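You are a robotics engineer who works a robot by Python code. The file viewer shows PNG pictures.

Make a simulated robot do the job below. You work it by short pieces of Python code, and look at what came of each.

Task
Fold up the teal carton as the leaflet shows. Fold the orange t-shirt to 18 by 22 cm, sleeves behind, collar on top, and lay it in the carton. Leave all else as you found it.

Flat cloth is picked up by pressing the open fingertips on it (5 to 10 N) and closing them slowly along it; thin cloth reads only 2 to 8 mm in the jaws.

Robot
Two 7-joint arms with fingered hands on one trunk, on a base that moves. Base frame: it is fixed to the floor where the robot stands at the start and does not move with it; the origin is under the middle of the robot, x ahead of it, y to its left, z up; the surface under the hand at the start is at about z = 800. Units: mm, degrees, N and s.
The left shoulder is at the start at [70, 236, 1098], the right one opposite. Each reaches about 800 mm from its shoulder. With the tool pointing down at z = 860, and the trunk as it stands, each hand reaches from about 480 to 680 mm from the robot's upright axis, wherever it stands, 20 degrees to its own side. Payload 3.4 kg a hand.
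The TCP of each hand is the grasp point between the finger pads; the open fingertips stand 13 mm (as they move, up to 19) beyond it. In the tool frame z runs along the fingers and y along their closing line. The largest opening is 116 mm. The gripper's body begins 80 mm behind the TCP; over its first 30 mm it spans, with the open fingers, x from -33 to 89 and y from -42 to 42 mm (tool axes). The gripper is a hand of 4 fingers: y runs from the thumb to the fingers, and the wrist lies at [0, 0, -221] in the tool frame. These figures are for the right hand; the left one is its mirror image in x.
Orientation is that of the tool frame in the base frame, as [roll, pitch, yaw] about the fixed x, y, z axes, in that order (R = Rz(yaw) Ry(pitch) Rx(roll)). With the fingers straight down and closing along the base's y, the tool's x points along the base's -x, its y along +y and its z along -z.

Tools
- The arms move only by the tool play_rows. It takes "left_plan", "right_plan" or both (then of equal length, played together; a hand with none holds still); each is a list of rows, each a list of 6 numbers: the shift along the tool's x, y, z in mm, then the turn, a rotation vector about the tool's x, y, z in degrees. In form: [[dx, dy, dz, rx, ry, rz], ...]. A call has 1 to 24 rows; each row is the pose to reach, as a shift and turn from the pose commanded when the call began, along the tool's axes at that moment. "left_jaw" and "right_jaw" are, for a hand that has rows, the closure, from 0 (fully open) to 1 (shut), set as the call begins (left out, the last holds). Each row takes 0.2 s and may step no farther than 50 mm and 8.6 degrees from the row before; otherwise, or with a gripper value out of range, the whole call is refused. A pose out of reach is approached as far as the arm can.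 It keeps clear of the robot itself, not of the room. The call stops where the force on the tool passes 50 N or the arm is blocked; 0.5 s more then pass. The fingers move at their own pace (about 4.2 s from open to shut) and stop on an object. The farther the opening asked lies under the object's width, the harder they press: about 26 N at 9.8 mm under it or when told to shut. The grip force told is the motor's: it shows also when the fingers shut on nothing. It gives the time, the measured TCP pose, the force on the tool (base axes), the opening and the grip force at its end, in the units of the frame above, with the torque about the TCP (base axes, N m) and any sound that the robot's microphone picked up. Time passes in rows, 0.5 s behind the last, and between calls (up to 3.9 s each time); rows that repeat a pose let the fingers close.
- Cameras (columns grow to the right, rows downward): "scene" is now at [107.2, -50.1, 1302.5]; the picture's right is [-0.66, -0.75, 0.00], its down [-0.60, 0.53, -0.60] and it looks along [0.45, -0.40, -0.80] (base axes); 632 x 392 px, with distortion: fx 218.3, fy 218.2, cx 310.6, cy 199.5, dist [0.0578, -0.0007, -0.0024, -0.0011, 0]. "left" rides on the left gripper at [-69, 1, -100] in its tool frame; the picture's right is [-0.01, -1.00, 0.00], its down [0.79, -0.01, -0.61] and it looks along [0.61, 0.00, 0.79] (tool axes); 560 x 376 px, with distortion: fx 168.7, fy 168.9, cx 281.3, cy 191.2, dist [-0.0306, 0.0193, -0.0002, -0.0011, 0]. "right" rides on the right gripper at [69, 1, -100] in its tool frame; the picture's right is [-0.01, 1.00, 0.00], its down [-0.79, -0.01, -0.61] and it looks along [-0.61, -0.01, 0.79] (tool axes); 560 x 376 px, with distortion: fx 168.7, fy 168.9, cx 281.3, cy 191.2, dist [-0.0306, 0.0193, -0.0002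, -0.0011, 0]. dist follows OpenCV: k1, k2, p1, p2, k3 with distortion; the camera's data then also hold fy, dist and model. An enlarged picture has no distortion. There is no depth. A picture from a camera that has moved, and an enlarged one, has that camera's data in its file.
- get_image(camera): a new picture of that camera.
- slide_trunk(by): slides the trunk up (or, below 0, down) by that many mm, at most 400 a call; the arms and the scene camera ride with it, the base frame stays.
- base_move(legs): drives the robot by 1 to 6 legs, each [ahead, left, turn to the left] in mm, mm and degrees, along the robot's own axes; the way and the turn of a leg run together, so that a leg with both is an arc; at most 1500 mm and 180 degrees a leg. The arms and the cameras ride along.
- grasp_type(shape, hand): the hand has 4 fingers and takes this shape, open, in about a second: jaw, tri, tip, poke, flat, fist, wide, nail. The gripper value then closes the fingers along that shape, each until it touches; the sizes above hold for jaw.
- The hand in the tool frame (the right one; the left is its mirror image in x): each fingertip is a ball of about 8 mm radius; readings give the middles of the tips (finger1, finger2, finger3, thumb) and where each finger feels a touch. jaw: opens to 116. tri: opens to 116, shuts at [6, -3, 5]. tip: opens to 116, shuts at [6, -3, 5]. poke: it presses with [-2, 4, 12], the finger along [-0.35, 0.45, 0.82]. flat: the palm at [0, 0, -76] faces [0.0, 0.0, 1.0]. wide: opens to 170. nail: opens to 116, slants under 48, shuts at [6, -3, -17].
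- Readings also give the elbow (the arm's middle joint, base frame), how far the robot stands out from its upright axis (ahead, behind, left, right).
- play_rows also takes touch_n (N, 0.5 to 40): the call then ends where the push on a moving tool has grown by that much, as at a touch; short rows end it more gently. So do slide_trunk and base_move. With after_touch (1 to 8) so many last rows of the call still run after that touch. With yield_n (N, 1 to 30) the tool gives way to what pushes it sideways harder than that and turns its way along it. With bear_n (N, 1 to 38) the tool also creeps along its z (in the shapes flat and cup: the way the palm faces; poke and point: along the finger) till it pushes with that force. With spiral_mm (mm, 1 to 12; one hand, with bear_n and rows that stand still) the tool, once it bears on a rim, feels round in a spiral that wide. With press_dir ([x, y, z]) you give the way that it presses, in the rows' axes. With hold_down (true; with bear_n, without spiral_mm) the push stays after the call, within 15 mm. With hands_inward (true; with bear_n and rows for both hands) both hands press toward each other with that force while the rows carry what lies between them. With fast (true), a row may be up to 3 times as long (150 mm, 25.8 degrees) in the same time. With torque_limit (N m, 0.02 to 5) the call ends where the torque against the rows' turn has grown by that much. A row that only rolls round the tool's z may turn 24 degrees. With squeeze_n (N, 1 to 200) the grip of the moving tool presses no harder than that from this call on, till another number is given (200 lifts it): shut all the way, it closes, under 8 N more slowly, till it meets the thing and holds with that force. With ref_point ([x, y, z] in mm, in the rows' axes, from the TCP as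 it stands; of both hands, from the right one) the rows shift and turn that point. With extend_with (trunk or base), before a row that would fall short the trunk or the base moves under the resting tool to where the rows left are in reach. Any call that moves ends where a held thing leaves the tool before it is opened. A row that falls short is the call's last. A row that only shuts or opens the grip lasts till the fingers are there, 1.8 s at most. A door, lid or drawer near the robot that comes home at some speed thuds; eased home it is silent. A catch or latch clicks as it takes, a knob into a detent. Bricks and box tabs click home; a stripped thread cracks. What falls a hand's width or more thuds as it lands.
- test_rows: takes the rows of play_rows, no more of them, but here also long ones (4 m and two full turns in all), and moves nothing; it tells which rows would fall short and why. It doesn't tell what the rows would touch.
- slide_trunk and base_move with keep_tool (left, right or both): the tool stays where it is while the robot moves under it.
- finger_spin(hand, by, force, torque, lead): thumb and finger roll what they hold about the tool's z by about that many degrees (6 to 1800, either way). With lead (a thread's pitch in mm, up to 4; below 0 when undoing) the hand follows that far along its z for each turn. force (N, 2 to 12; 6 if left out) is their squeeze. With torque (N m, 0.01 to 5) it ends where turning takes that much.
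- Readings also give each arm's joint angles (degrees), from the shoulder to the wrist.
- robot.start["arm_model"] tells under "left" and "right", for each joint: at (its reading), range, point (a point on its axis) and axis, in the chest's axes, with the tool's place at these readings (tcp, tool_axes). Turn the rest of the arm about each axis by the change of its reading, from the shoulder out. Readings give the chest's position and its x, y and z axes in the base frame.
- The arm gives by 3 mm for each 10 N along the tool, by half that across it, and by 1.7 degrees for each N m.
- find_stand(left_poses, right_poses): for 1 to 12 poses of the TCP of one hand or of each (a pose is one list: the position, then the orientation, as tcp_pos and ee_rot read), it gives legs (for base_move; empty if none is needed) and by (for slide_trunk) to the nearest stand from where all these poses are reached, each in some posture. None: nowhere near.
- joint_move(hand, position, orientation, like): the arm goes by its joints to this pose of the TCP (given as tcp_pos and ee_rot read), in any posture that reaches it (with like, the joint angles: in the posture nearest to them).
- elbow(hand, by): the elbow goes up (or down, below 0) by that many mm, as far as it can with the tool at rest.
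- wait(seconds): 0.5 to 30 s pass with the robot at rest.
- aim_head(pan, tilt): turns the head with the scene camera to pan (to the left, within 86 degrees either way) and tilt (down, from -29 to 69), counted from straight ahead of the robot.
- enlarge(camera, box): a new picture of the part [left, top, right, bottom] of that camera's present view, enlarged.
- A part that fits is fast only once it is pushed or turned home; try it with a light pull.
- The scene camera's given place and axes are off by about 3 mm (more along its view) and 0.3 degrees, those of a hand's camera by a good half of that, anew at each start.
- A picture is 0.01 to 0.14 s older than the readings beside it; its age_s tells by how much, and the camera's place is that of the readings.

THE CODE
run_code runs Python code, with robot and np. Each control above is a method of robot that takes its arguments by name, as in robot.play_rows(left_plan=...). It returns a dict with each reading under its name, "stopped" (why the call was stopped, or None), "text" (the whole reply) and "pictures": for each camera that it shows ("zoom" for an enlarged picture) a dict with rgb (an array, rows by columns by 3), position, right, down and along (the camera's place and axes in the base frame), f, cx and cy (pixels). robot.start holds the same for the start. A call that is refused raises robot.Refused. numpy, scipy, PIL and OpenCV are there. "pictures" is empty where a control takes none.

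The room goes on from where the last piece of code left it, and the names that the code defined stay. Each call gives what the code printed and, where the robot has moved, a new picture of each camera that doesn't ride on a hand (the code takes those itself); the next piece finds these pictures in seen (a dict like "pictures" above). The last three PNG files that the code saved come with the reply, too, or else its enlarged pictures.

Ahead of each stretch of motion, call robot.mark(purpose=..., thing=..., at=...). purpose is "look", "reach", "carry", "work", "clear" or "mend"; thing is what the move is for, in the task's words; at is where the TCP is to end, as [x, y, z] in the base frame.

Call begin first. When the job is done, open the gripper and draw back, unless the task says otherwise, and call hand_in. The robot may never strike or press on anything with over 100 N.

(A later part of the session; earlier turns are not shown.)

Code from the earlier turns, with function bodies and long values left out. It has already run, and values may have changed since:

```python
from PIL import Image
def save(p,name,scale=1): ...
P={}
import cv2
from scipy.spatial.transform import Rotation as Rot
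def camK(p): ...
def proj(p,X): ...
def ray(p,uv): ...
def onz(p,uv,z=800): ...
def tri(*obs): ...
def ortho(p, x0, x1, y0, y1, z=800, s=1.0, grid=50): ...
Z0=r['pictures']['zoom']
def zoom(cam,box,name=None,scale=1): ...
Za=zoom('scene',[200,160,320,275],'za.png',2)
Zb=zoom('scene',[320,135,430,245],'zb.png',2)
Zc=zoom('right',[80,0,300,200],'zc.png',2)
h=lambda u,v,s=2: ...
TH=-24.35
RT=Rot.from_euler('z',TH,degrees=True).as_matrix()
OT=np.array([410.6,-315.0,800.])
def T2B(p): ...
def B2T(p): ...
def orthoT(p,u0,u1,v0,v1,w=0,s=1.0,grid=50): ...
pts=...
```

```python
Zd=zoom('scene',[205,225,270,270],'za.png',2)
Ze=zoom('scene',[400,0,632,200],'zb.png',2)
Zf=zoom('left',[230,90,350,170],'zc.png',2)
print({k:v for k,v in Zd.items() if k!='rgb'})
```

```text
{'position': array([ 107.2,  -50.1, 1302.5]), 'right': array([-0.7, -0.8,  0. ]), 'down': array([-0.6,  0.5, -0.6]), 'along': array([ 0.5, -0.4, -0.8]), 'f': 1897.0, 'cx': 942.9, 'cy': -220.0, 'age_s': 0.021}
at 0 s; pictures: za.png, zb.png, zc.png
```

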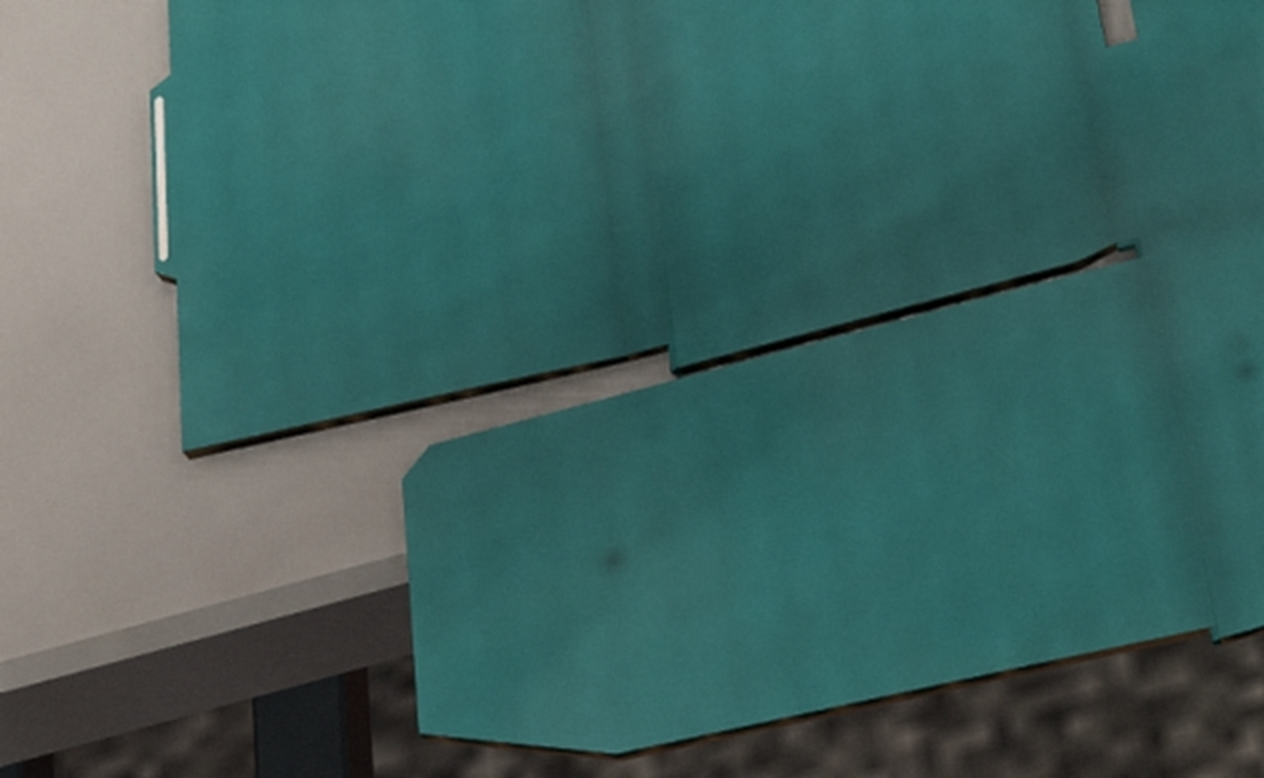

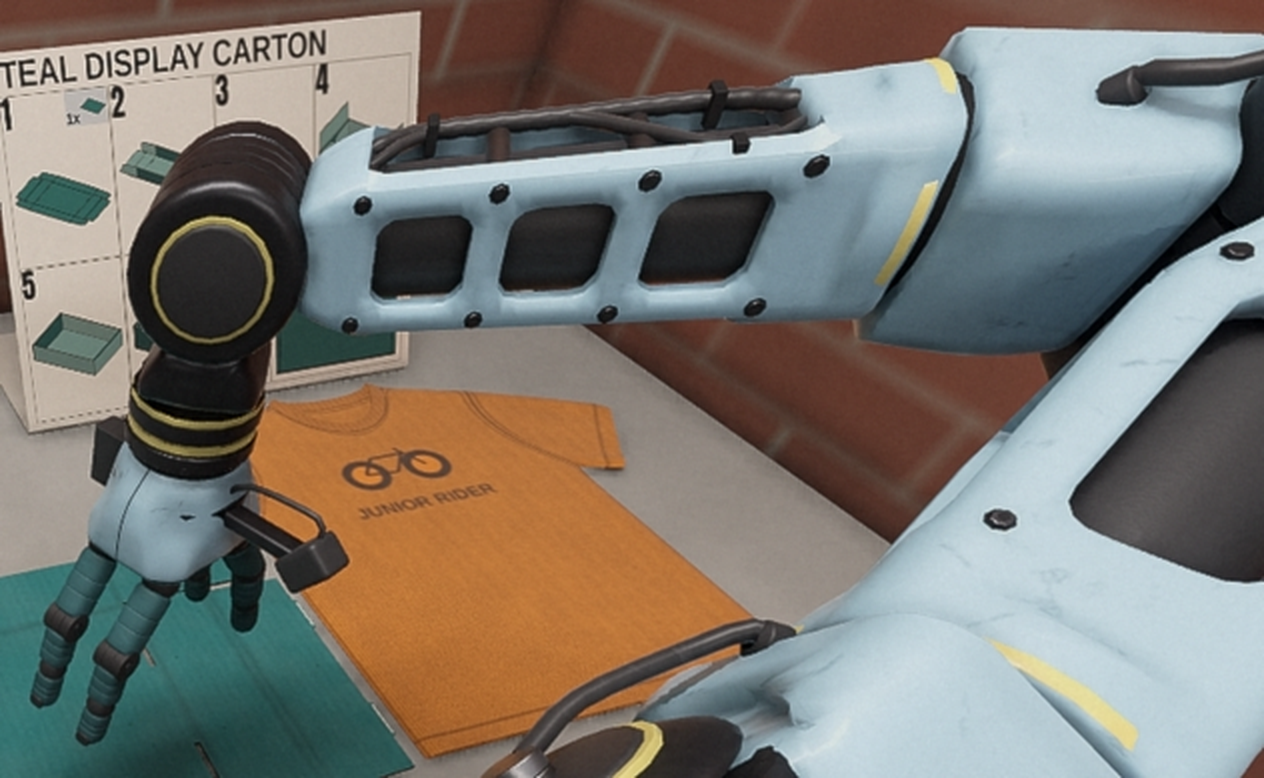

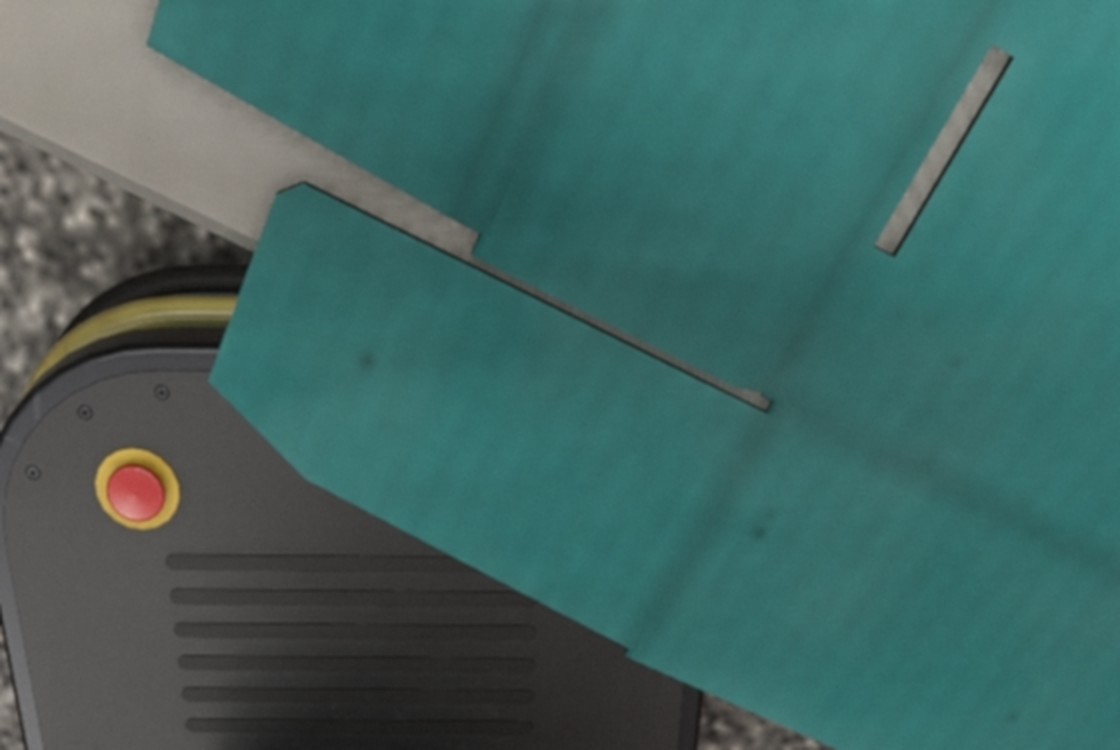

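```python
from scipy.optimize import least_squares
from scipy.spatial.transform import Slerp
C,v=ray(Ze,[h(535,82),h(572,0)]); Ct=B2T(C); vt=v@RT
for U in (615,640,680): print(U,Ct+vt*((U-Ct[0])/vt[:,0])[:,None])
AM=robot.start['arm_model']
def fk(hand,q,full=False):
    m=AM[hand]; R=np.eye(3); t=np.zeros(3); pts=[]
    for i in range(7):
        a=np.array(m['axis'][i]);a=a/np.linalg.norm(a);p=np.array(m['point'][i])
        pts.append(R@p+t)
        Ri=Rot.from_rotvec(a*np.radians(q[i]-m['at'][i])).as_matrix()
        t=t+R@(p-Ri@p); R=R@Ri
    X=R@np.array(m['tcp'])+t; Rt=R@np.array(m['tool_axes']).T
    return (X,Rt,np.array(pts)) if full else (X,Rt)
S=dict(robot.start)
def upd(r):
    for k,v in r.items():
        if k not in('pictures','text'): S[k]=v
    return r
def poseT(hand):
    return B2T(S[hand+'_tcp_pos']), RT.T@Rot.from_euler('xyz',S[hand+'_ee_rot'],degrees=True).as_matrix()
def ori(yaw=0,tu=0,tv=0):
    # tool down; yaw = heading of tool +y in the table frame (0: +u, 90: +v); then the tool's z leans toward +u by tu and toward +v by tv
    y=np.array([np.cos(np.radians(yaw)),np.sin(np.radians(yaw)),0]);z=np.array([0,0,-1.]);x=np.cross(y,z)
    return Rot.from_rotvec(np.radians([tv,-tu,0])).as_matrix()@np.c_[x,y,z]
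def ik(hand,p,R,chest,q0,hd=0):
    Rc=Rot.from_euler('z',hd,degrees=True).as_matrix()
    pc=Rc.T@(np.array(p)-chest); Rr=Rc.T@R
    rg=np.array(AM[hand]['range']); q0=np.clip(q0,rg[:,0]+2.1,rg[:,1]-2.1)
    def f(q):
        X,Rt=fk(hand,q); return np.r_[X-pc,200*Rot.from_matrix(Rt@Rr.T).as_rotvec(),0.01*(q-q0)]
    s=least_squares(f,q0,bounds=(rg[:,0]+2,rg[:,1]-2),max_nfev=60)
    X,Rt,pts=fk(hand,s.x,True)
    return s.x,np.linalg.norm(s.fun[:6]),pts@Rc.T+chest
for hd in('left','right'):
    print(poseT(hd)); X,R,pts=fk(hd,AM[hd]['at'],True); print(np.linalg.norm(pts[3]-pts[1]),np.linalg.norm(pts[5]-pts[3]))
print(ori(90,30,0))
chest=np.array([-430,0,300.])
for hd,name,p,R in [('left','hold',(0,70,13),ori(0)),('left','hold180',(0,70,13),ori(180)),('left','y90',(0,70,13),ori(90)),('left','y-90',(0,70,13),ori(-90)),
   ('left','near',(-125,50,35),ori(0,35)),('left','far',(125,50,45),ori(0,-35)),('left','near180',(-125,50,35),ori(180,35)),('left','far180',(125,50,45),ori(180,-35)),
   ('left','end',(0,230,45),ori(90,0,-35)),
   ('right','hold',(0,-70,13),ori(0)),('right','hold180',(0,-70,13),ori(180)),('right','y90',(0,-70,13),ori(90)),('right','y-90',(0,-70,13),ori(-90)),('right','end',(0,-230,45),ori(90,0,35))]:
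    q,e,pts=ik(hd,p,R,chest,np.array(AM[hd]['at'])); print(hd,name,q,round(e,1),pts[3],pts[5])
```

```text
615 [[ 615.  -827.8  168.6]
 [ 615.  -833.7  239.8]]
640 [[ 640.  -851.4  160.3]
 [ 640.  -857.5  233.3]]
680 [[ 680.  -889.1  146.9]
 [ 680.  -895.4  222.8]]
(array([-104.9,  218.4,  215.1]), array([[-0.9, -0.4,  0. ],
       [-0.4,  0.9, -0. ],
       [ 0. , -0. , -1. ]]))
275.0058181202717 304.8715631212593
(array([-53.2, -78.2, 125.1]), array([[-0.9, -0.4, -0. ],
       [-0.4,  0.9, -0. ],
       [ 0. , -0. , -1. ]]))
275.03443420779155 304.8333643156536
[[-0.9  0.   0.5]
 [ 0.   1.   0. ]
 [-0.5  0.  -0.9]]
left hold [  93.3   29.  -105.1  103.5  -90.3   76.3 -105.9] 0.0 [-108.6  345.6  306.6] [ -0.1  70.  234.5]
left hold180 [  93.    29.1 -104.8  103.4  -90.5   76.5   74. ] 0.0 [-108.7  345.9  305.4] [  0.1  70.1 234.5]
left y90 [  93.2   29.1 -105.   103.4  -90.3   76.3  -16. ] 0.0 [-108.6  345.7  306.2] [  0.   70.  234.5]
left y-90 [ 119.7   16.1 -133.6  116.6  -90.    48.7 -170. ] 51.1 [-118.2  293.3  415.4] [-63.1  64.8 221.3]
left near [ 112.3    5.8 -120.6  142.  -121.5   82.3  -38.1] 8.7 [-101.6  240.4  390.4] [-247.9   38.4  215. ]
left far [  83.9  -10.7  -84.4   11.4  -84.8  108.3 -155.4] 45.7 [-98.8 158.2 274.3] [192.   70.9 246.6]
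left near180 [  72.7   21.3 -101.4  142.  -143.7  110.8  116.2] 8.7 [-109.7  310.3  215.4] [-247.8   38.5  215.1]
left far180 [ 85.1 -10.7 -95.3  11.4 -73.7 107.3  24.4] 45.7 [-98.8 158.3 274.3] [192.   70.9 246.6]
left end [ 84.5  75.4 -96.7 107.7 -62.2  62.5 -68.3] 0.0 [-265.4  494.5  286.6] [ -0.  357.  226.5]
right hold [-64.  145.   51.9 116.1  99.8 -52.7  71.8] 45.8 [-140.4 -373.6  388. ] [ -26.9 -128.   247.6]
right hold180 [ -64.   145.    51.9  116.1   99.8  -52.7 -108.2] 45.7 [-140.4 -373.6  388. ] [ -26.9 -128.   247.6]
right y90 [-64.  145.   51.9 116.1  99.8 -52.7 -18.2] 45.8 [-140.4 -373.6  388. ] [ -26.9 -128.   247.6]
right y-90 [ -64.   145.    50.8  126.4   78.4  -51.3 -170. ] 69.7 [-140.4 -373.8  387.6] [ -79.4 -117.9  233.7]
right end [ 31.7  67.4 -34.8 107.5 102.3 -77.8 -62.8] 0.0 [-277.8 -481.5  210.1] [  -0.1 -356.9  226.4]
at 0 s; pictures: none, as the robot has not moved
```

```python
def bpose(p,R): return [float(x) for x in np.r_[T2B(p),Rot.from_matrix(RT@R).as_euler('xyz',degrees=True)]]
LP=[bpose((-125,70,35),ori(180,30)),bpose((155,70,10),ori(180,-10)),bpose((0,230,45),ori(90,0,-35)),bpose((-135,200,30),ori(90))]
RP=[bpose((0,-70,13),ori(180)),bpose((0,-230,45),ori(90,0,35)),bpose((-135,-200,30),ori(90)),bpose((135,-200,30),ori(90))]
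r=robot.find_stand(left_poses=LP,right_poses=RP); print(r['text'])
```

```text
legs: [[225.0, -300.0, 0.0], [0.0, 0.0, -15.0]]
by: 200.0
at 0 s; pictures: scene
```

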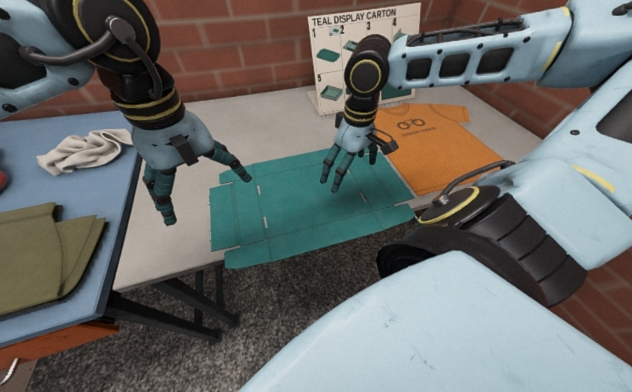

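```python
def reach(hand,p,R,stand):
    # stand=(u,v,heading in T); express pose as if robot stood there
    x,y,hd=S['robot x, y, heading']
    Rs=Rot.from_euler('z',stand[2],degrees=True).as_matrix(); Rn=Rot.from_euler('z',hd,degrees=True).as_matrix()
    pr=Rs.T@(np.array(p,float)-[stand[0],stand[1],-800]); 
    pb=Rn@pr+[x,y,0]; Rb=Rn@Rs.T@R
    po=[float(a) for a in np.r_[pb,Rot.from_matrix(Rb).as_euler('xyz',degrees=True)]]
    r=robot.find_stand(**{hand+'_poses':[po]})
    return r.get('legs'),r.get('by')
tests=[('left',(-125,70,35),ori(180,30)),('left',(-150,70,20),ori(180,15)),('left',(155,70,10),ori(180,-10)),('left',(155,70,10),ori(180)),('left',(0,230,45),ori(90,0,-35)),('left',(-135,200,30),ori(90)),
('right',(0,-70,13),ori(180)),('right',(0,-70,13),ori(90)),('right',(0,-230,45),ori(90,0,35)),('right',(-135,-200,30),ori(90)),('right',(135,-200,30),ori(90))]
for U in(-450,-410):
  for t in tests: print(U,t[0],t[1],reach(*t,(U,0,0)))
```

```text
-450 left (-125, 70, 35) ([], 100.0)
-450 left (-150, 70, 20) ([], 0.0)
-450 left (155, 70, 10) ([[150.0, 0.0, 0.0]], 0.0)
-450 left (155, 70, 10) ([[150.0, 0.0, 0.0]], 0.0)
-450 left (0, 230, 45) ([], 0.0)
-450 left (-135, 200, 30) ([], 0.0)
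-450 right (0, -70, 13) ([], 100.0)
-450 right (0, -70, 13) ([], 100.0)
-450 right (0, -230, 45) ([], 0.0)
-450 right (-135, -200, 30) ([], 0.0)
-450 right (135, -200, 30) ([[75.0, 0.0, 0.0]], 0.0)
-410 left (-125, 70, 35) ([], 100.0)
-410 left (-150, 70, 20) ([], 100.0)
-410 left (155, 70, 10) ([[150.0, 0.0, 0.0]], 0.0)
-410 left (155, 70, 10) ([[75.0, 0.0, 0.0]], 0.0)
-410 left (0, 230, 45) ([], 0.0)
-410 left (-135, 200, 30) ([], 100.0)
-410 right (0, -70, 13) ([], 100.0)
-410 right (0, -70, 13) ([], 100.0)
-410 right (0, -230, 45) ([], 0.0)
-410 right (-135, -200, 30) ([], 100.0)
-410 right (135, -200, 30) ([[75.0, 0.0, 0.0]], 0.0)
at 0 s; pictures: scene
```

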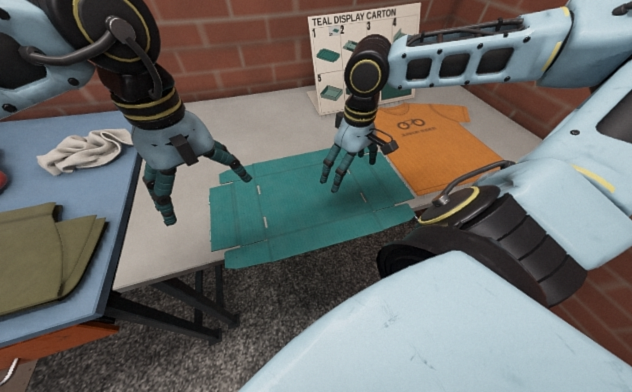

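```python
def rel(p0,R0,p,R): return [float(a) for a in np.r_[R0.T@(np.array(p,float)-p0),np.degrees(Rot.from_matrix(R0.T@R).as_rotvec())]]
def virt(p,R,stand):
    x,y,hd=S['robot x, y, heading']
    Rs=Rot.from_euler('z',stand[2],degrees=True).as_matrix(); Rn=Rot.from_euler('z',hd,degrees=True).as_matrix()
    pr=Rs.T@(np.array(p,float)-[stand[0],stand[1],-800]); 
    if len(stand)>3: pr[2]-=stand[3]
    return B2T(Rn@pr+[x,y,0]),RT.T@Rn@Rs.T@R
def vtest(hand,poses,stand):
    p0,R0=poseT(hand); rows=[rel(p0,R0,*virt(p,R,stand)) for p,R in poses]
    r=robot.test_rows(**{hand+'_plan':rows}); return r['text']
for t in tests: print(t[0],t[1],vtest(t[0],[t[1:]],(-420,0,0)))
```

```text
left (-125, 70, 35) left hand would fall short: row 1 (row 1: joint 4 at its end (1 is at the shoulder); short by 47.0 mm and 18.0 degrees; the last pose is in reach with the trunk moved by 50.0 mm; with extend_with the robot looks for a place from which the rows are in reach)
left fingertips at the last pose, as now bent (base frame): [[236.0, 88.0, 797.0], [236.0, 50.0, 797.0], [351.0, 50.0, 864.0], [351.0, 88.0, 863.0]]
left (-150, 70, 20) left hand would fall short: row 1 (row 1: joint 4 at its end (1 is at the shoulder); short by 16.0 mm and 5.0 degrees; the last pose is in reach with the trunk moved by 50.0 mm; with extend_with the robot looks for a place from which the rows are in reach)
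left fingertips at the last pose, as now bent (base frame): [[204.0, 88.0, 798.0], [204.0, 50.0, 798.0], [331.0, 50.0, 832.0], [331.0, 88.0, 832.0]]
left (155, 70, 10) every row is in reach
left fingertips at the last pose, as now bent (base frame): [[505.0, 88.0, 817.0], [505.0, 50.0, 817.0], [635.0, 49.0, 794.0], [635.0, 87.0, 794.0]]
left (155, 70, 10) every row is in reach
left fingertips at the last pose, as now bent (base frame): [[505.0, 88.0, 805.0], [505.0, 50.0, 805.0], [637.0, 49.0, 805.0], [637.0, 87.0, 805.0]]
left (0, 230, 45) every row is in reach
left fingertips at the last pose, as now bent (base frame): [[436.0, 280.0, 803.0], [398.0, 280.0, 803.0], [397.0, 172.0, 879.0], [435.0, 172.0, 879.0]]
left (-135, 200, 30) left hand would fall short: row 1 (row 1: joint 4 at its end (1 is at the shoulder); short by 34.0 mm and 0.0 degrees; the last pose is in reach with the trunk moved by 50.0 mm; with extend_with the robot looks for a place from which the rows are in reach)
left fingertips at the last pose, as now bent (base frame): [[300.0, 265.0, 825.0], [262.0, 265.0, 825.0], [262.0, 133.0, 825.0], [300.0, 133.0, 825.0]]
right (0, -70, 13) right hand would fall short: row 1 (row 1: the arm would meet the other arm; short by 120.0 mm and 33.0 degrees; the last pose is in reach with the trunk moved by 50.0 mm; with extend_with the robot looks for a place from which the rows are in reach)
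right fingertips at the last pose, as now bent (base frame): [[350.0, -90.0, 808.0], [350.0, -52.0, 808.0], [482.0, -52.0, 808.0], [482.0, -90.0, 808.0]]
right (0, -70, 13) right hand would fall short: row 1 (row 1: the arm would meet the other arm; short by 120.0 mm and 0.0 degrees; the last pose is in reach with the trunk moved by 50.0 mm; with extend_with the robot looks for a place from which the rows are in reach)
right fingertips at the last pose, as now bent (base frame): [[397.0, -5.0, 808.0], [435.0, -5.0, 808.0], [435.0, -137.0, 808.0], [397.0, -137.0, 808.0]]
right (0, -230, 45) every row is in reach
right fingertips at the last pose, as now bent (base frame): [[397.0, -174.0, 879.0], [435.0, -174.0, 879.0], [435.0, -282.0, 803.0], [397.0, -282.0, 803.0]]
right (-135, -200, 30) right hand would fall short: row 1 (row 1: joint 4 at its end (1 is at the shoulder); short by 83.0 mm and 0.0 degrees; the last pose is in reach with the trunk moved by 50.0 mm; with extend_with the robot looks for a place from which the rows are in reach)
right fingertips at the last pose, as now bent (base frame): [[262.0, -135.0, 825.0], [300.0, -135.0, 825.0], [299.0, -267.0, 825.0], [261.0, -267.0, 825.0]]
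right (135, -200, 30) every row is in reach
right fingertips at the last pose, as now bent (base frame): [[532.0, -135.0, 825.0], [570.0, -135.0, 825.0], [569.0, -267.0, 825.0], [531.0, -267.0, 825.0]]
at 0 s; pictures: scene
```

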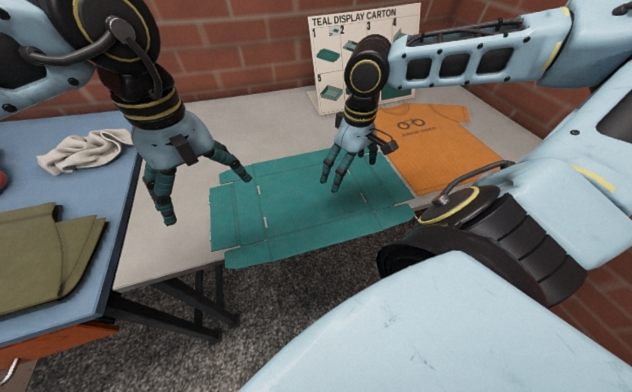

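```python
def leg_to(u,v,hdT):
    x,y,hd=S['robot x, y, heading']; tgt=T2B([u,v,0])[:2]; th=np.radians(TH+hdT-hd)
    d=Rot.from_euler('z',-hd,degrees=True).as_matrix()[:2,:2]@(tgt-[x,y])
    if abs(th)>1e-4:
        V=np.array([[np.sin(th),-(1-np.cos(th))],[1-np.cos(th),np.sin(th)]])/th; d=np.linalg.solve(V,d)
    return [float(d[0]),float(d[1]),float(np.degrees(th))]
def show(r=None):
    if r is not None:
        upd(r); print('stopped:',r['stopped'],'| clock',r.get('clock'))
        for l in r['text'].split('\n'):
            if not any(l.startswith(k) for k in('left_','right_','chest','stands','trunk travel','head pan','clock','robot x')): print('  >',l)
    for hd in('left','right'):
        p,R=poseT(hd); print(hd,'T',p,'z',np.round(R[:,2],2).tolist(),'y',np.round(R[:,1],2).tolist(),'F',np.array(S[hd+'_contact_force'])@RT,'w',S[hd+'_grip_width'],'g',S[hd+'_gripper_force'],'q',S[hd+'_joint angles'])
    x,y,hd=S['robot x, y, heading']; print('base T',B2T([x,y,0])[:2],round(hd-TH,1),'chest w',S['chest position'][2]-800)
def mark(purpose,thing,p): robot.mark(purpose=purpose,thing=thing,at=[float(round(a,1)) for a in T2B(p)])
mark('reach','teal carton',(0,-70,13))
upd(robot.slide_trunk(by=150))
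leg=leg_to(-400,0,0); print(leg)
show(robot.base_move(legs=[leg]))
r=robot.aim_head(pan=-8,tilt=54); show(r); print(r['text'])
```

```text
[80.38602728970245, -136.05664640836903, -24.25]
stopped: None | clock 4.7
left T [  9.4 -69.5 365.2] z [-0.0, 0.0, -1.0] y [-0.0, 1.0, 0.0] F [ 0.3 -0.3 -0.3] w 115.9 g 0.0 q [109.8, 2.6, -87.0, 81.5, -70.9, 96.6, -9.5]
right T [ -64.8 -361.4  275.1] z [-0.0, 0.0, -1.0] y [-0.01, 1.0, 0.0] F [-0.6 -0.6 -0.2] w 115.9 g 0.0 q [22.6, 112.7, -21.3, 131.0, 108.0, -78.8, -59.6]
base T [-396.2    0.7] 0.2 chest w 448.79999999999995
stopped: None | clock 6.0
left T [  9.6 -70.1 365.2] z [-0.0, 0.0, -1.0] y [-0.0, 1.0, 0.0] F [ 0.6 -0.2 -0.5] w 115.9 g 0.0 q [109.8, 2.6, -87.0, 81.5, -70.9, 96.6, -9.5]
right T [ -64.6 -361.9  275. ] z [-0.0, 0.0, -1.0] y [-0.01, 1.0, 0.0] F [-0.  -0.9 -0.6] w 115.9 g 0.0 q [22.7, 112.7, -21.3, 131.0, 108.0, -78.8, -59.5]
base T [-396.2    0.7] 0.2 chest w 448.79999999999995
clock: 6.0
left_tcp_pos: [390.4, -382.8, 1165.2]
left_ee_rot: [179.9, -0.1, 155.8]
left_contact_force: [0.5, -0.4, -0.5]
left_ft_torque: [0.06, 0.09, 0.01]
left_grip_width: 115.9
left_gripper_force: 0.0
left_shape: jaw
left_fingertips: [[-19.0, 65.4, 4.8], [18.7, 65.7, 4.7], [19.1, -66.5, 4.9], [-19.3, -66.0, 5.0]]
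left_joint angles: [109.8, 2.6, -87.0, 81.5, -70.9, 96.6, -9.5]
left_elbow: [439.0, -84.0, 1343.0]
right_tcp_pos: [202.5, -618.1, 1075.0]
right_ee_rot: [179.9, -0.1, 156.0]
right_contact_force: [-0.4, -0.8, -0.6]
right_ft_torque: [0.13, -0.05, 0.01]
right_grip_width: 115.9
right_gripper_force: 0.0
right_shape: jaw
right_fingertips: [[18.5, 66.0, 5.7], [-19.5, 65.8, 5.5], [-18.5, -65.5, 4.9], [19.5, -65.6, 4.6]]
right_joint angles: [22.7, 112.7, -21.3, 131.0, 108.0, -78.8, -59.5]
right_elbow: [-98.0, -623.0, 1347.0]
trunk travel left (down, up): [-755.0, 185.0]
robot x, y, heading: [49.9, -151.0, -24.2]
stands out: [500.0, 260.0, 290.0, 570.0]
chest position: [51.1, -152.1, 1248.8]
chest axes: [[0.9125, -0.409, -0.001], [0.409, 0.9125, 0.0008], [0.0006, -0.0012, 1.0]]
head pan, tilt: [-8.1, 54.0]
at 6 s; pictures: scene
```

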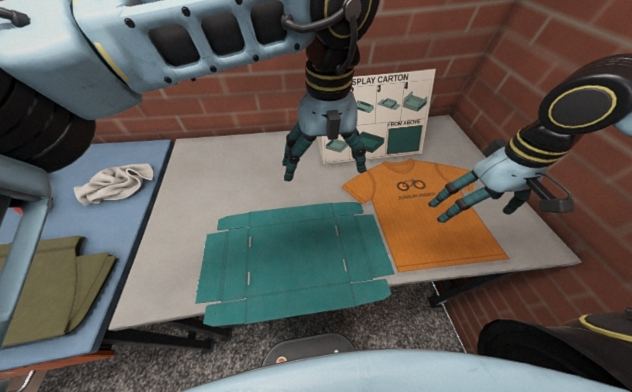

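```python
z=zoom('scene',[345,65,440,125],'za.png',2)
z=zoom('right',[120,230,420,376],'zb.png',2)
Z1=zoom('scene',[185,190,405,335]); Zs=zoom('scene',[335,150,525,280])
a=orthoT(Z1,-200,200,-320,320,2,2,50); Image.fromarray(a).save('o.png')
Image.fromarray(orthoT(Zs,-150,400,-800,-150,2,1.8,50)).save('shirt0.png')
Image.fromarray(a).save('o.png')
```

```text
at 6 s; pictures: zb.png, shirt0.png, o.png
```

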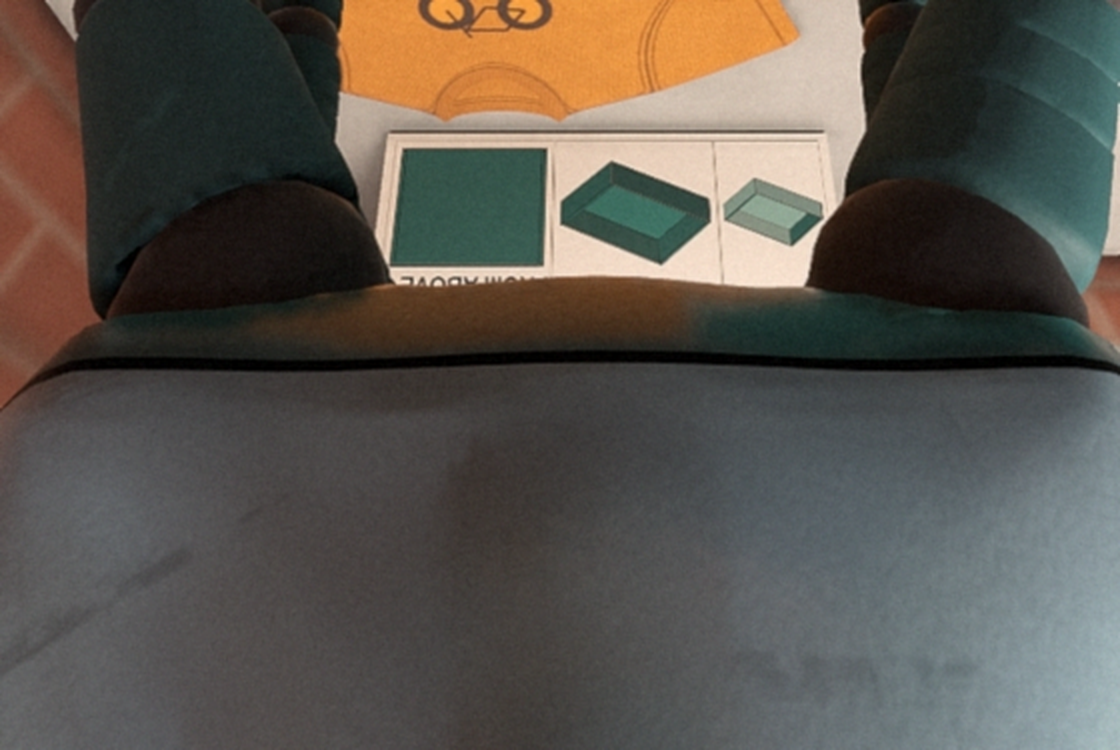

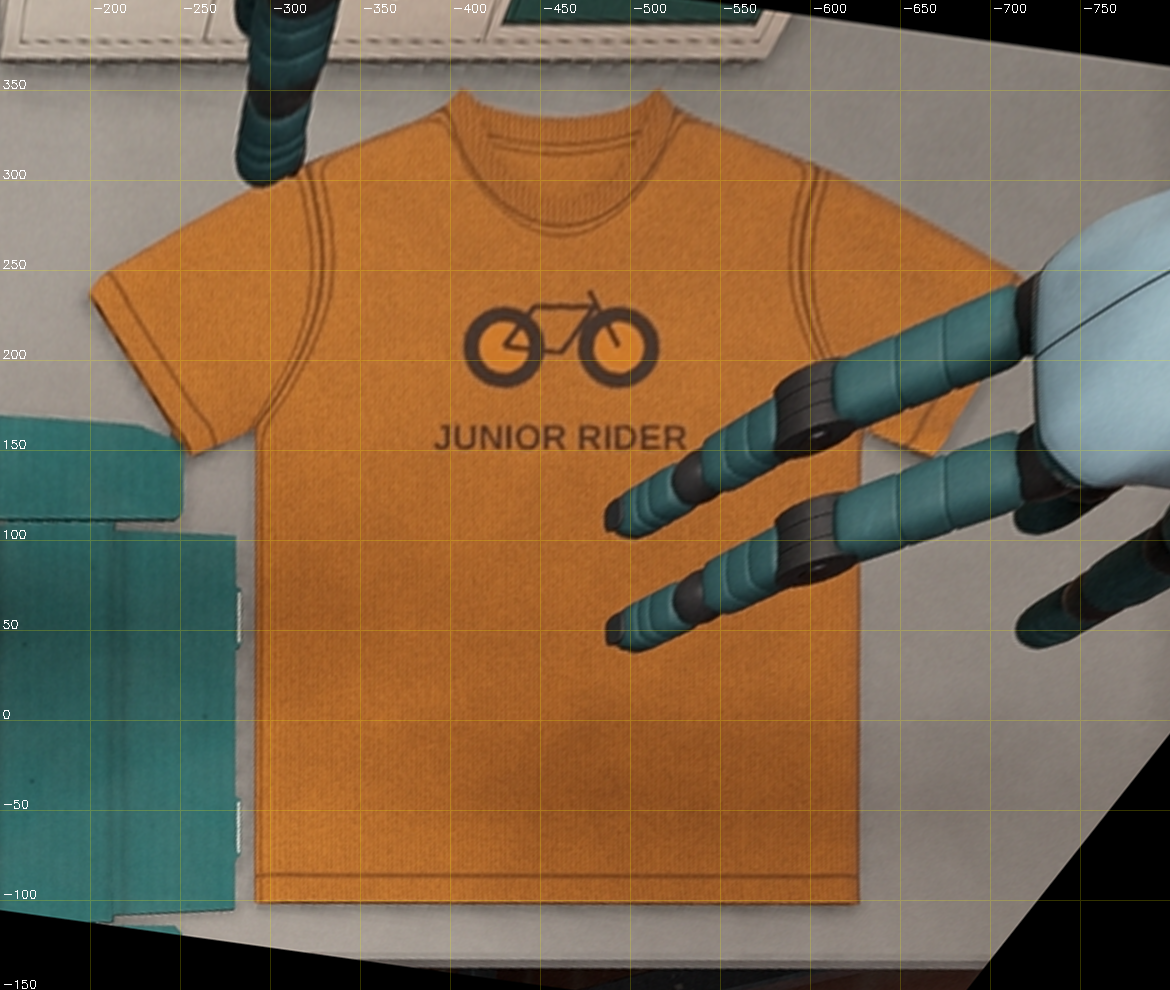

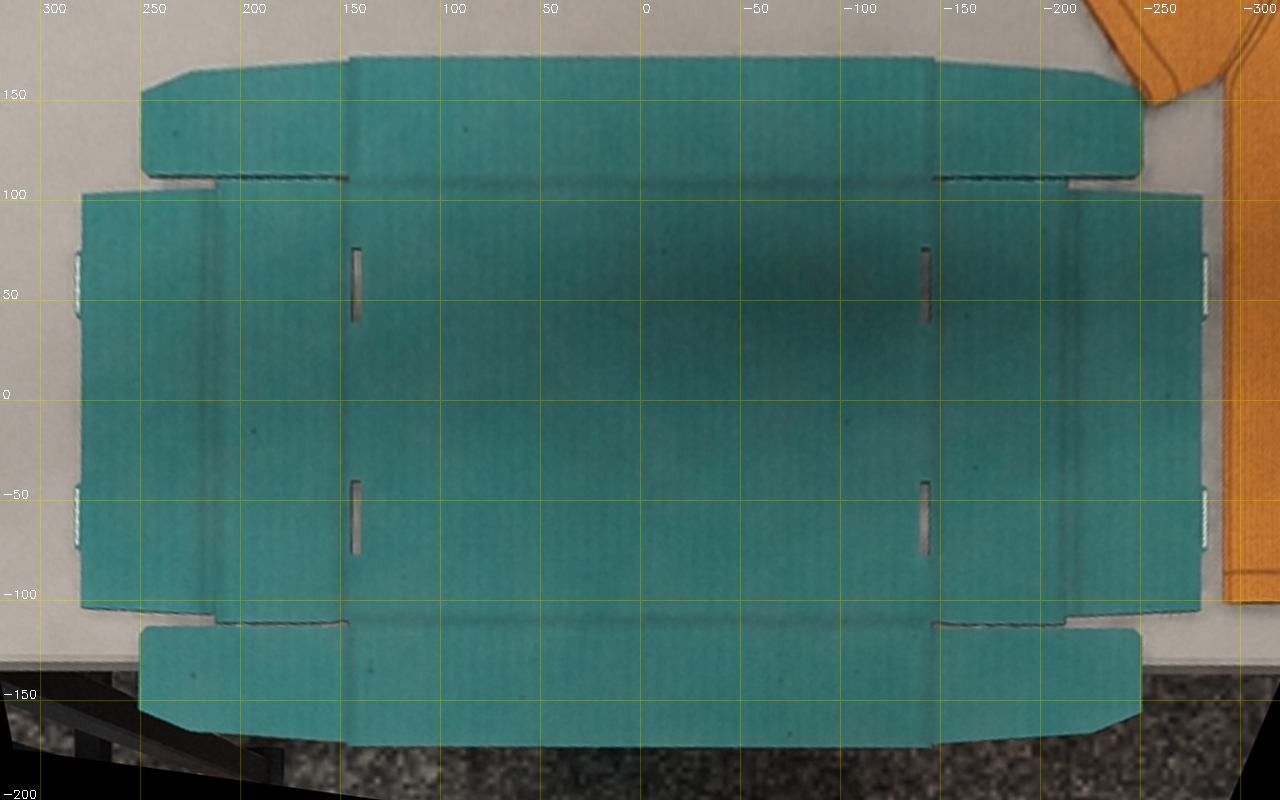

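View /workdir/runs/start0/za.png

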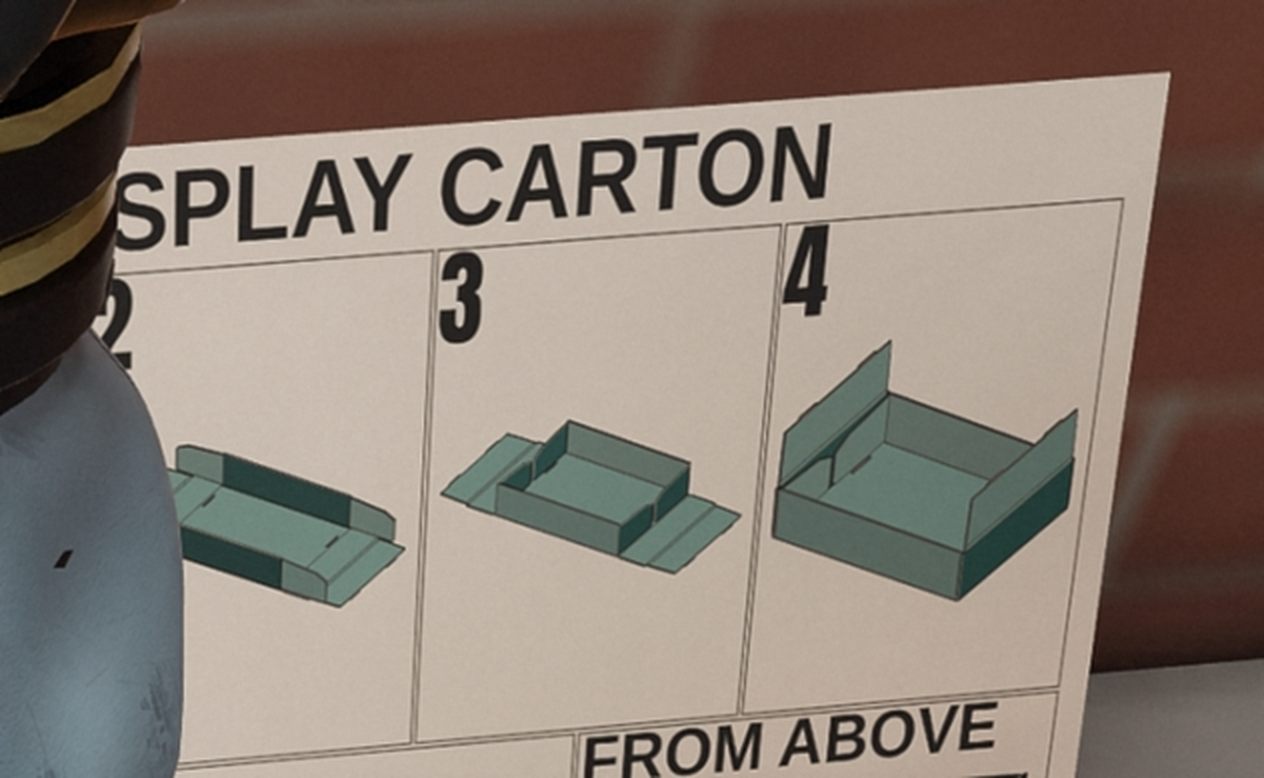

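```python
CMD={hd:poseT(hd) for hd in('left','right')}
def angd(Ra,Rb): return np.degrees(np.linalg.norm(Rot.from_matrix(Ra.T@Rb).as_rotvec()))
def lerp(a,b,t):
    return (np.array(a[0],float)*(1-t)+np.array(b[0],float)*t, a[1]@Rot.from_rotvec(t*Rot.from_matrix(a[1].T@b[1]).as_rotvec()).as_matrix())
def path(start,wps,step=40,rstep=7.5,n=None,ease=True):
    W=[start]+[(np.array(p,float),R) for p,R in wps]
    c=np.array([max(np.linalg.norm(W[i+1][0]-W[i][0])/step,angd(W[i][1],W[i+1][1])/rstep,1e-6) for i in range(len(W)-1)])
    cs=np.r_[0,np.cumsum(c)]
    if n is None: n=int(np.ceil(cs[-1]*(1.15 if ease else 1)-1e-6))
    n=max(n,1); out=[]
    for k in range(1,n+1):
        t=k/n
        if ease: t=t-0.13*np.sin(2*np.pi*t)/(2*np.pi)
        s=t*cs[-1]; i=min(np.searchsorted(cs,s,side='left')-1,len(c)-1); i=max(i,0)
        out.append(lerp(W[i],W[i+1],min(1,(s-cs[i])/c[i])))
    return out
def paths(L=None,R=None,step=40,rstep=7.5,n=None,ease=True):
    D={k:v for k,v in(('left',L),('right',R)) if v is not None}
    if n is None: n=max(len(path(CMD[k],v,step,rstep,None,ease)) for k,v in D.items())
    return {k:path(CMD[k],v,step,rstep,n,ease) for k,v in D.items()}
def rows_of(D): return {k+'_plan':[rel(*CMD[k],p,R) for p,R in v] for k,v in D.items()}
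def test(D):
    kw=rows_of(D); n=len(next(iter(kw.values())))
    if n>24: 
        idx=np.unique(np.linspace(0,n-1,24).round().astype(int)); kw={k:[v[i] for i in idx] for k,v in kw.items()}
    t=robot.test_rows(**kw)['text']; print(n,'rows:',' | '.join(l for l in t.split('\n') if 'fingertips' not in l)); return 'short' not in t
def resync(hd,comp=True):
    p,R=poseT(hd); F=np.array(S[hd+'_contact_force'])@RT
    if comp and np.linalg.norm(F)>2.5:
        z=R[:,2]; p=p-(0.3*(F@z)*z+0.15*(F-(F@z)*z))
    if angd(R,CMD[hd][1])<1.2: R=CMD[hd][1]
    CMD[hd]=(p,R)
def play(D,quiet=False,**kw):
    n=len(next(iter(D.values())))
    for i in range(0,n,24):
        Di={k:v[i:i+24] for k,v in D.items()}
        r=robot.play_rows(**rows_of(Di),**kw); upd(r)
        for k,v in Di.items():
            CMD[k]=v[-1]; p,R=poseT(k)
            if r['stopped'] or 'bear_n' in kw or 'yield_n' in kw or np.linalg.norm(p-v[-1][0])>5 or angd(R,v[-1][1])>3: resync(k)
        if r['stopped']: break
    if not quiet: show(r)
    return r
def tips(hd):
    p,R=poseT(hd); return p+np.array(S[hd+'_fingertips'])@R.T
D=paths(L=[((-120,100,130),ori(180,15))],R=[((0,-130,130),ori(90)),((0,-45,40),ori(90))]); test(D)
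for t in (15,25,35):
    D=paths(L=[((-120,100,130),ori(180,15)),((-150,100,20),ori(180,t))],R=[((0,-130,130),ori(90)),((0,-45,40),ori(90))]); test(D)
```

```text
14 rows: left hand would fall short: row 14 (row 14: joint 4 at its end (1 is at the shoulder); short by 20.0 mm and 6.0 degrees; the last pose is in reach with the trunk moved by 50.0 mm; with extend_with the robot looks for a place from which the rows are in reach)
18 rows: left hand would fall short: row 14 (row 14: joint 4 at its end (1 is at the shoulder); short by 18.0 mm and 5.0 degrees; another posture of the arm reaches the last pose; with extend_with the robot looks for a place from which the rows are in reach)
18 rows: left hand would fall short: row 14, 15 (row 14: joint 4 at its end (1 is at the shoulder); short by 18.0 mm and 5.0 degrees; another posture of the arm reaches the last pose; with extend_with the robot looks for a place from which the rows are in reach)
18 rows: left hand would fall short: row 14, 15 (row 14: joint 4 at its end (1 is at the shoulder); short by 18.0 mm and 5.0 degrees; another posture of the arm reaches the last pose; with extend_with the robot looks for a place from which the rows are in reach)
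at 6 s; pictures: scene
```

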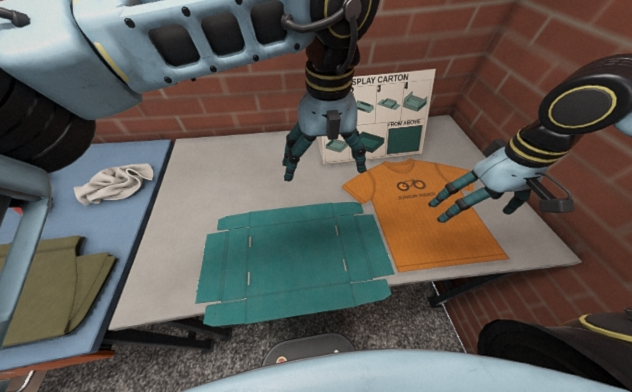

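```python
mark('reach','teal carton',(-140,100,60))
show(robot.grasp_type(shape='nail',hand='left')); print(S['left_fingertips'])
D=paths(L=[((-70,70,170),ori(160,8)),((-135,100,60),ori(180,15))],R=[((-10,-130,120),ori(90)),((0,-45,30),ori(90))])
if test(D):
    r=play(D,left_jaw=0.59); print(S['left_fingertips']); print(tips('left'))
    z=zoom('scene',[200,200,370,350],'za.png',2)
    save(robot.get_image(camera='left')['pictures']['left'],'l.png',2)
    save(robot.get_image(camera='right')['pictures']['right'],'r.png',2)
```

```text
stopped: None | clock 6.9
left T [  9.6 -70.1 365.2] z [-0.0, 0.0, -1.0] y [-0.0, 1.0, 0.0] F [ 0.4 -0.2 -0.3] w 115.9 g 0.0 q [109.8, 2.6, -87.0, 81.5, -70.9, 96.6, -9.5]
right T [ -64.6 -361.9  275. ] z [-0.0, 0.0, -1.0] y [-0.01, 1.0, 0.0] F [-0.4 -0.8 -0.6] w 115.9 g 0.0 q [22.7, 112.7, -21.3, 131.0, 108.0, -78.8, -59.5]
base T [-396.2    0.7] 0.2 chest w 448.79999999999995
[[-19.0, 65.4, 4.8], [18.7, 65.7, 4.7], [19.1, -66.5, 4.9], [-19.3, -66.0, 5.0]]
15 rows: every row is in reach
stopped: None | clock 12.3
  > left joints allow a turn about the tool's z of: [320.0, -90.0]
  > right joints allow a turn about the tool's z of: [230.0, -160.0]
left T [-135.9  100.9   60.1] z [0.26, 0.0, -0.97] y [-0.97, 0.0, -0.26] F [ 0.6 -0.2  0.4] w 47.5 g 0.1 q [83.1, 29.6, -129.0, 138.8, -141.6, 76.5, 122.7]
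right T [ -0.6 -44.4  29.8] z [0.0, 0.0, -1.0] y [0.0, 1.0, 0.0] F [-0.5 -0.   0. ] w 115.9 g 0.0 q [47.5, 24.3, -77.2, 97.7, 51.3, -88.5, -20.2]
base T [-396.2    0.7] 0.2 chest w 448.70000000000005
[[-19.4, 28.2, -14.2], [18.3, 27.7, -14.2], [19.1, -27.5, -13.4], [-19.3, -28.3, -14.4]]
[[-166.8  120.4   66.5]
 [-166.4   82.7   66.6]
 [-112.9   81.8   80.2]
 [-112.3  120.2   81.4]]
at 12 s; pictures: scene, za.png, l.png, r.png
```

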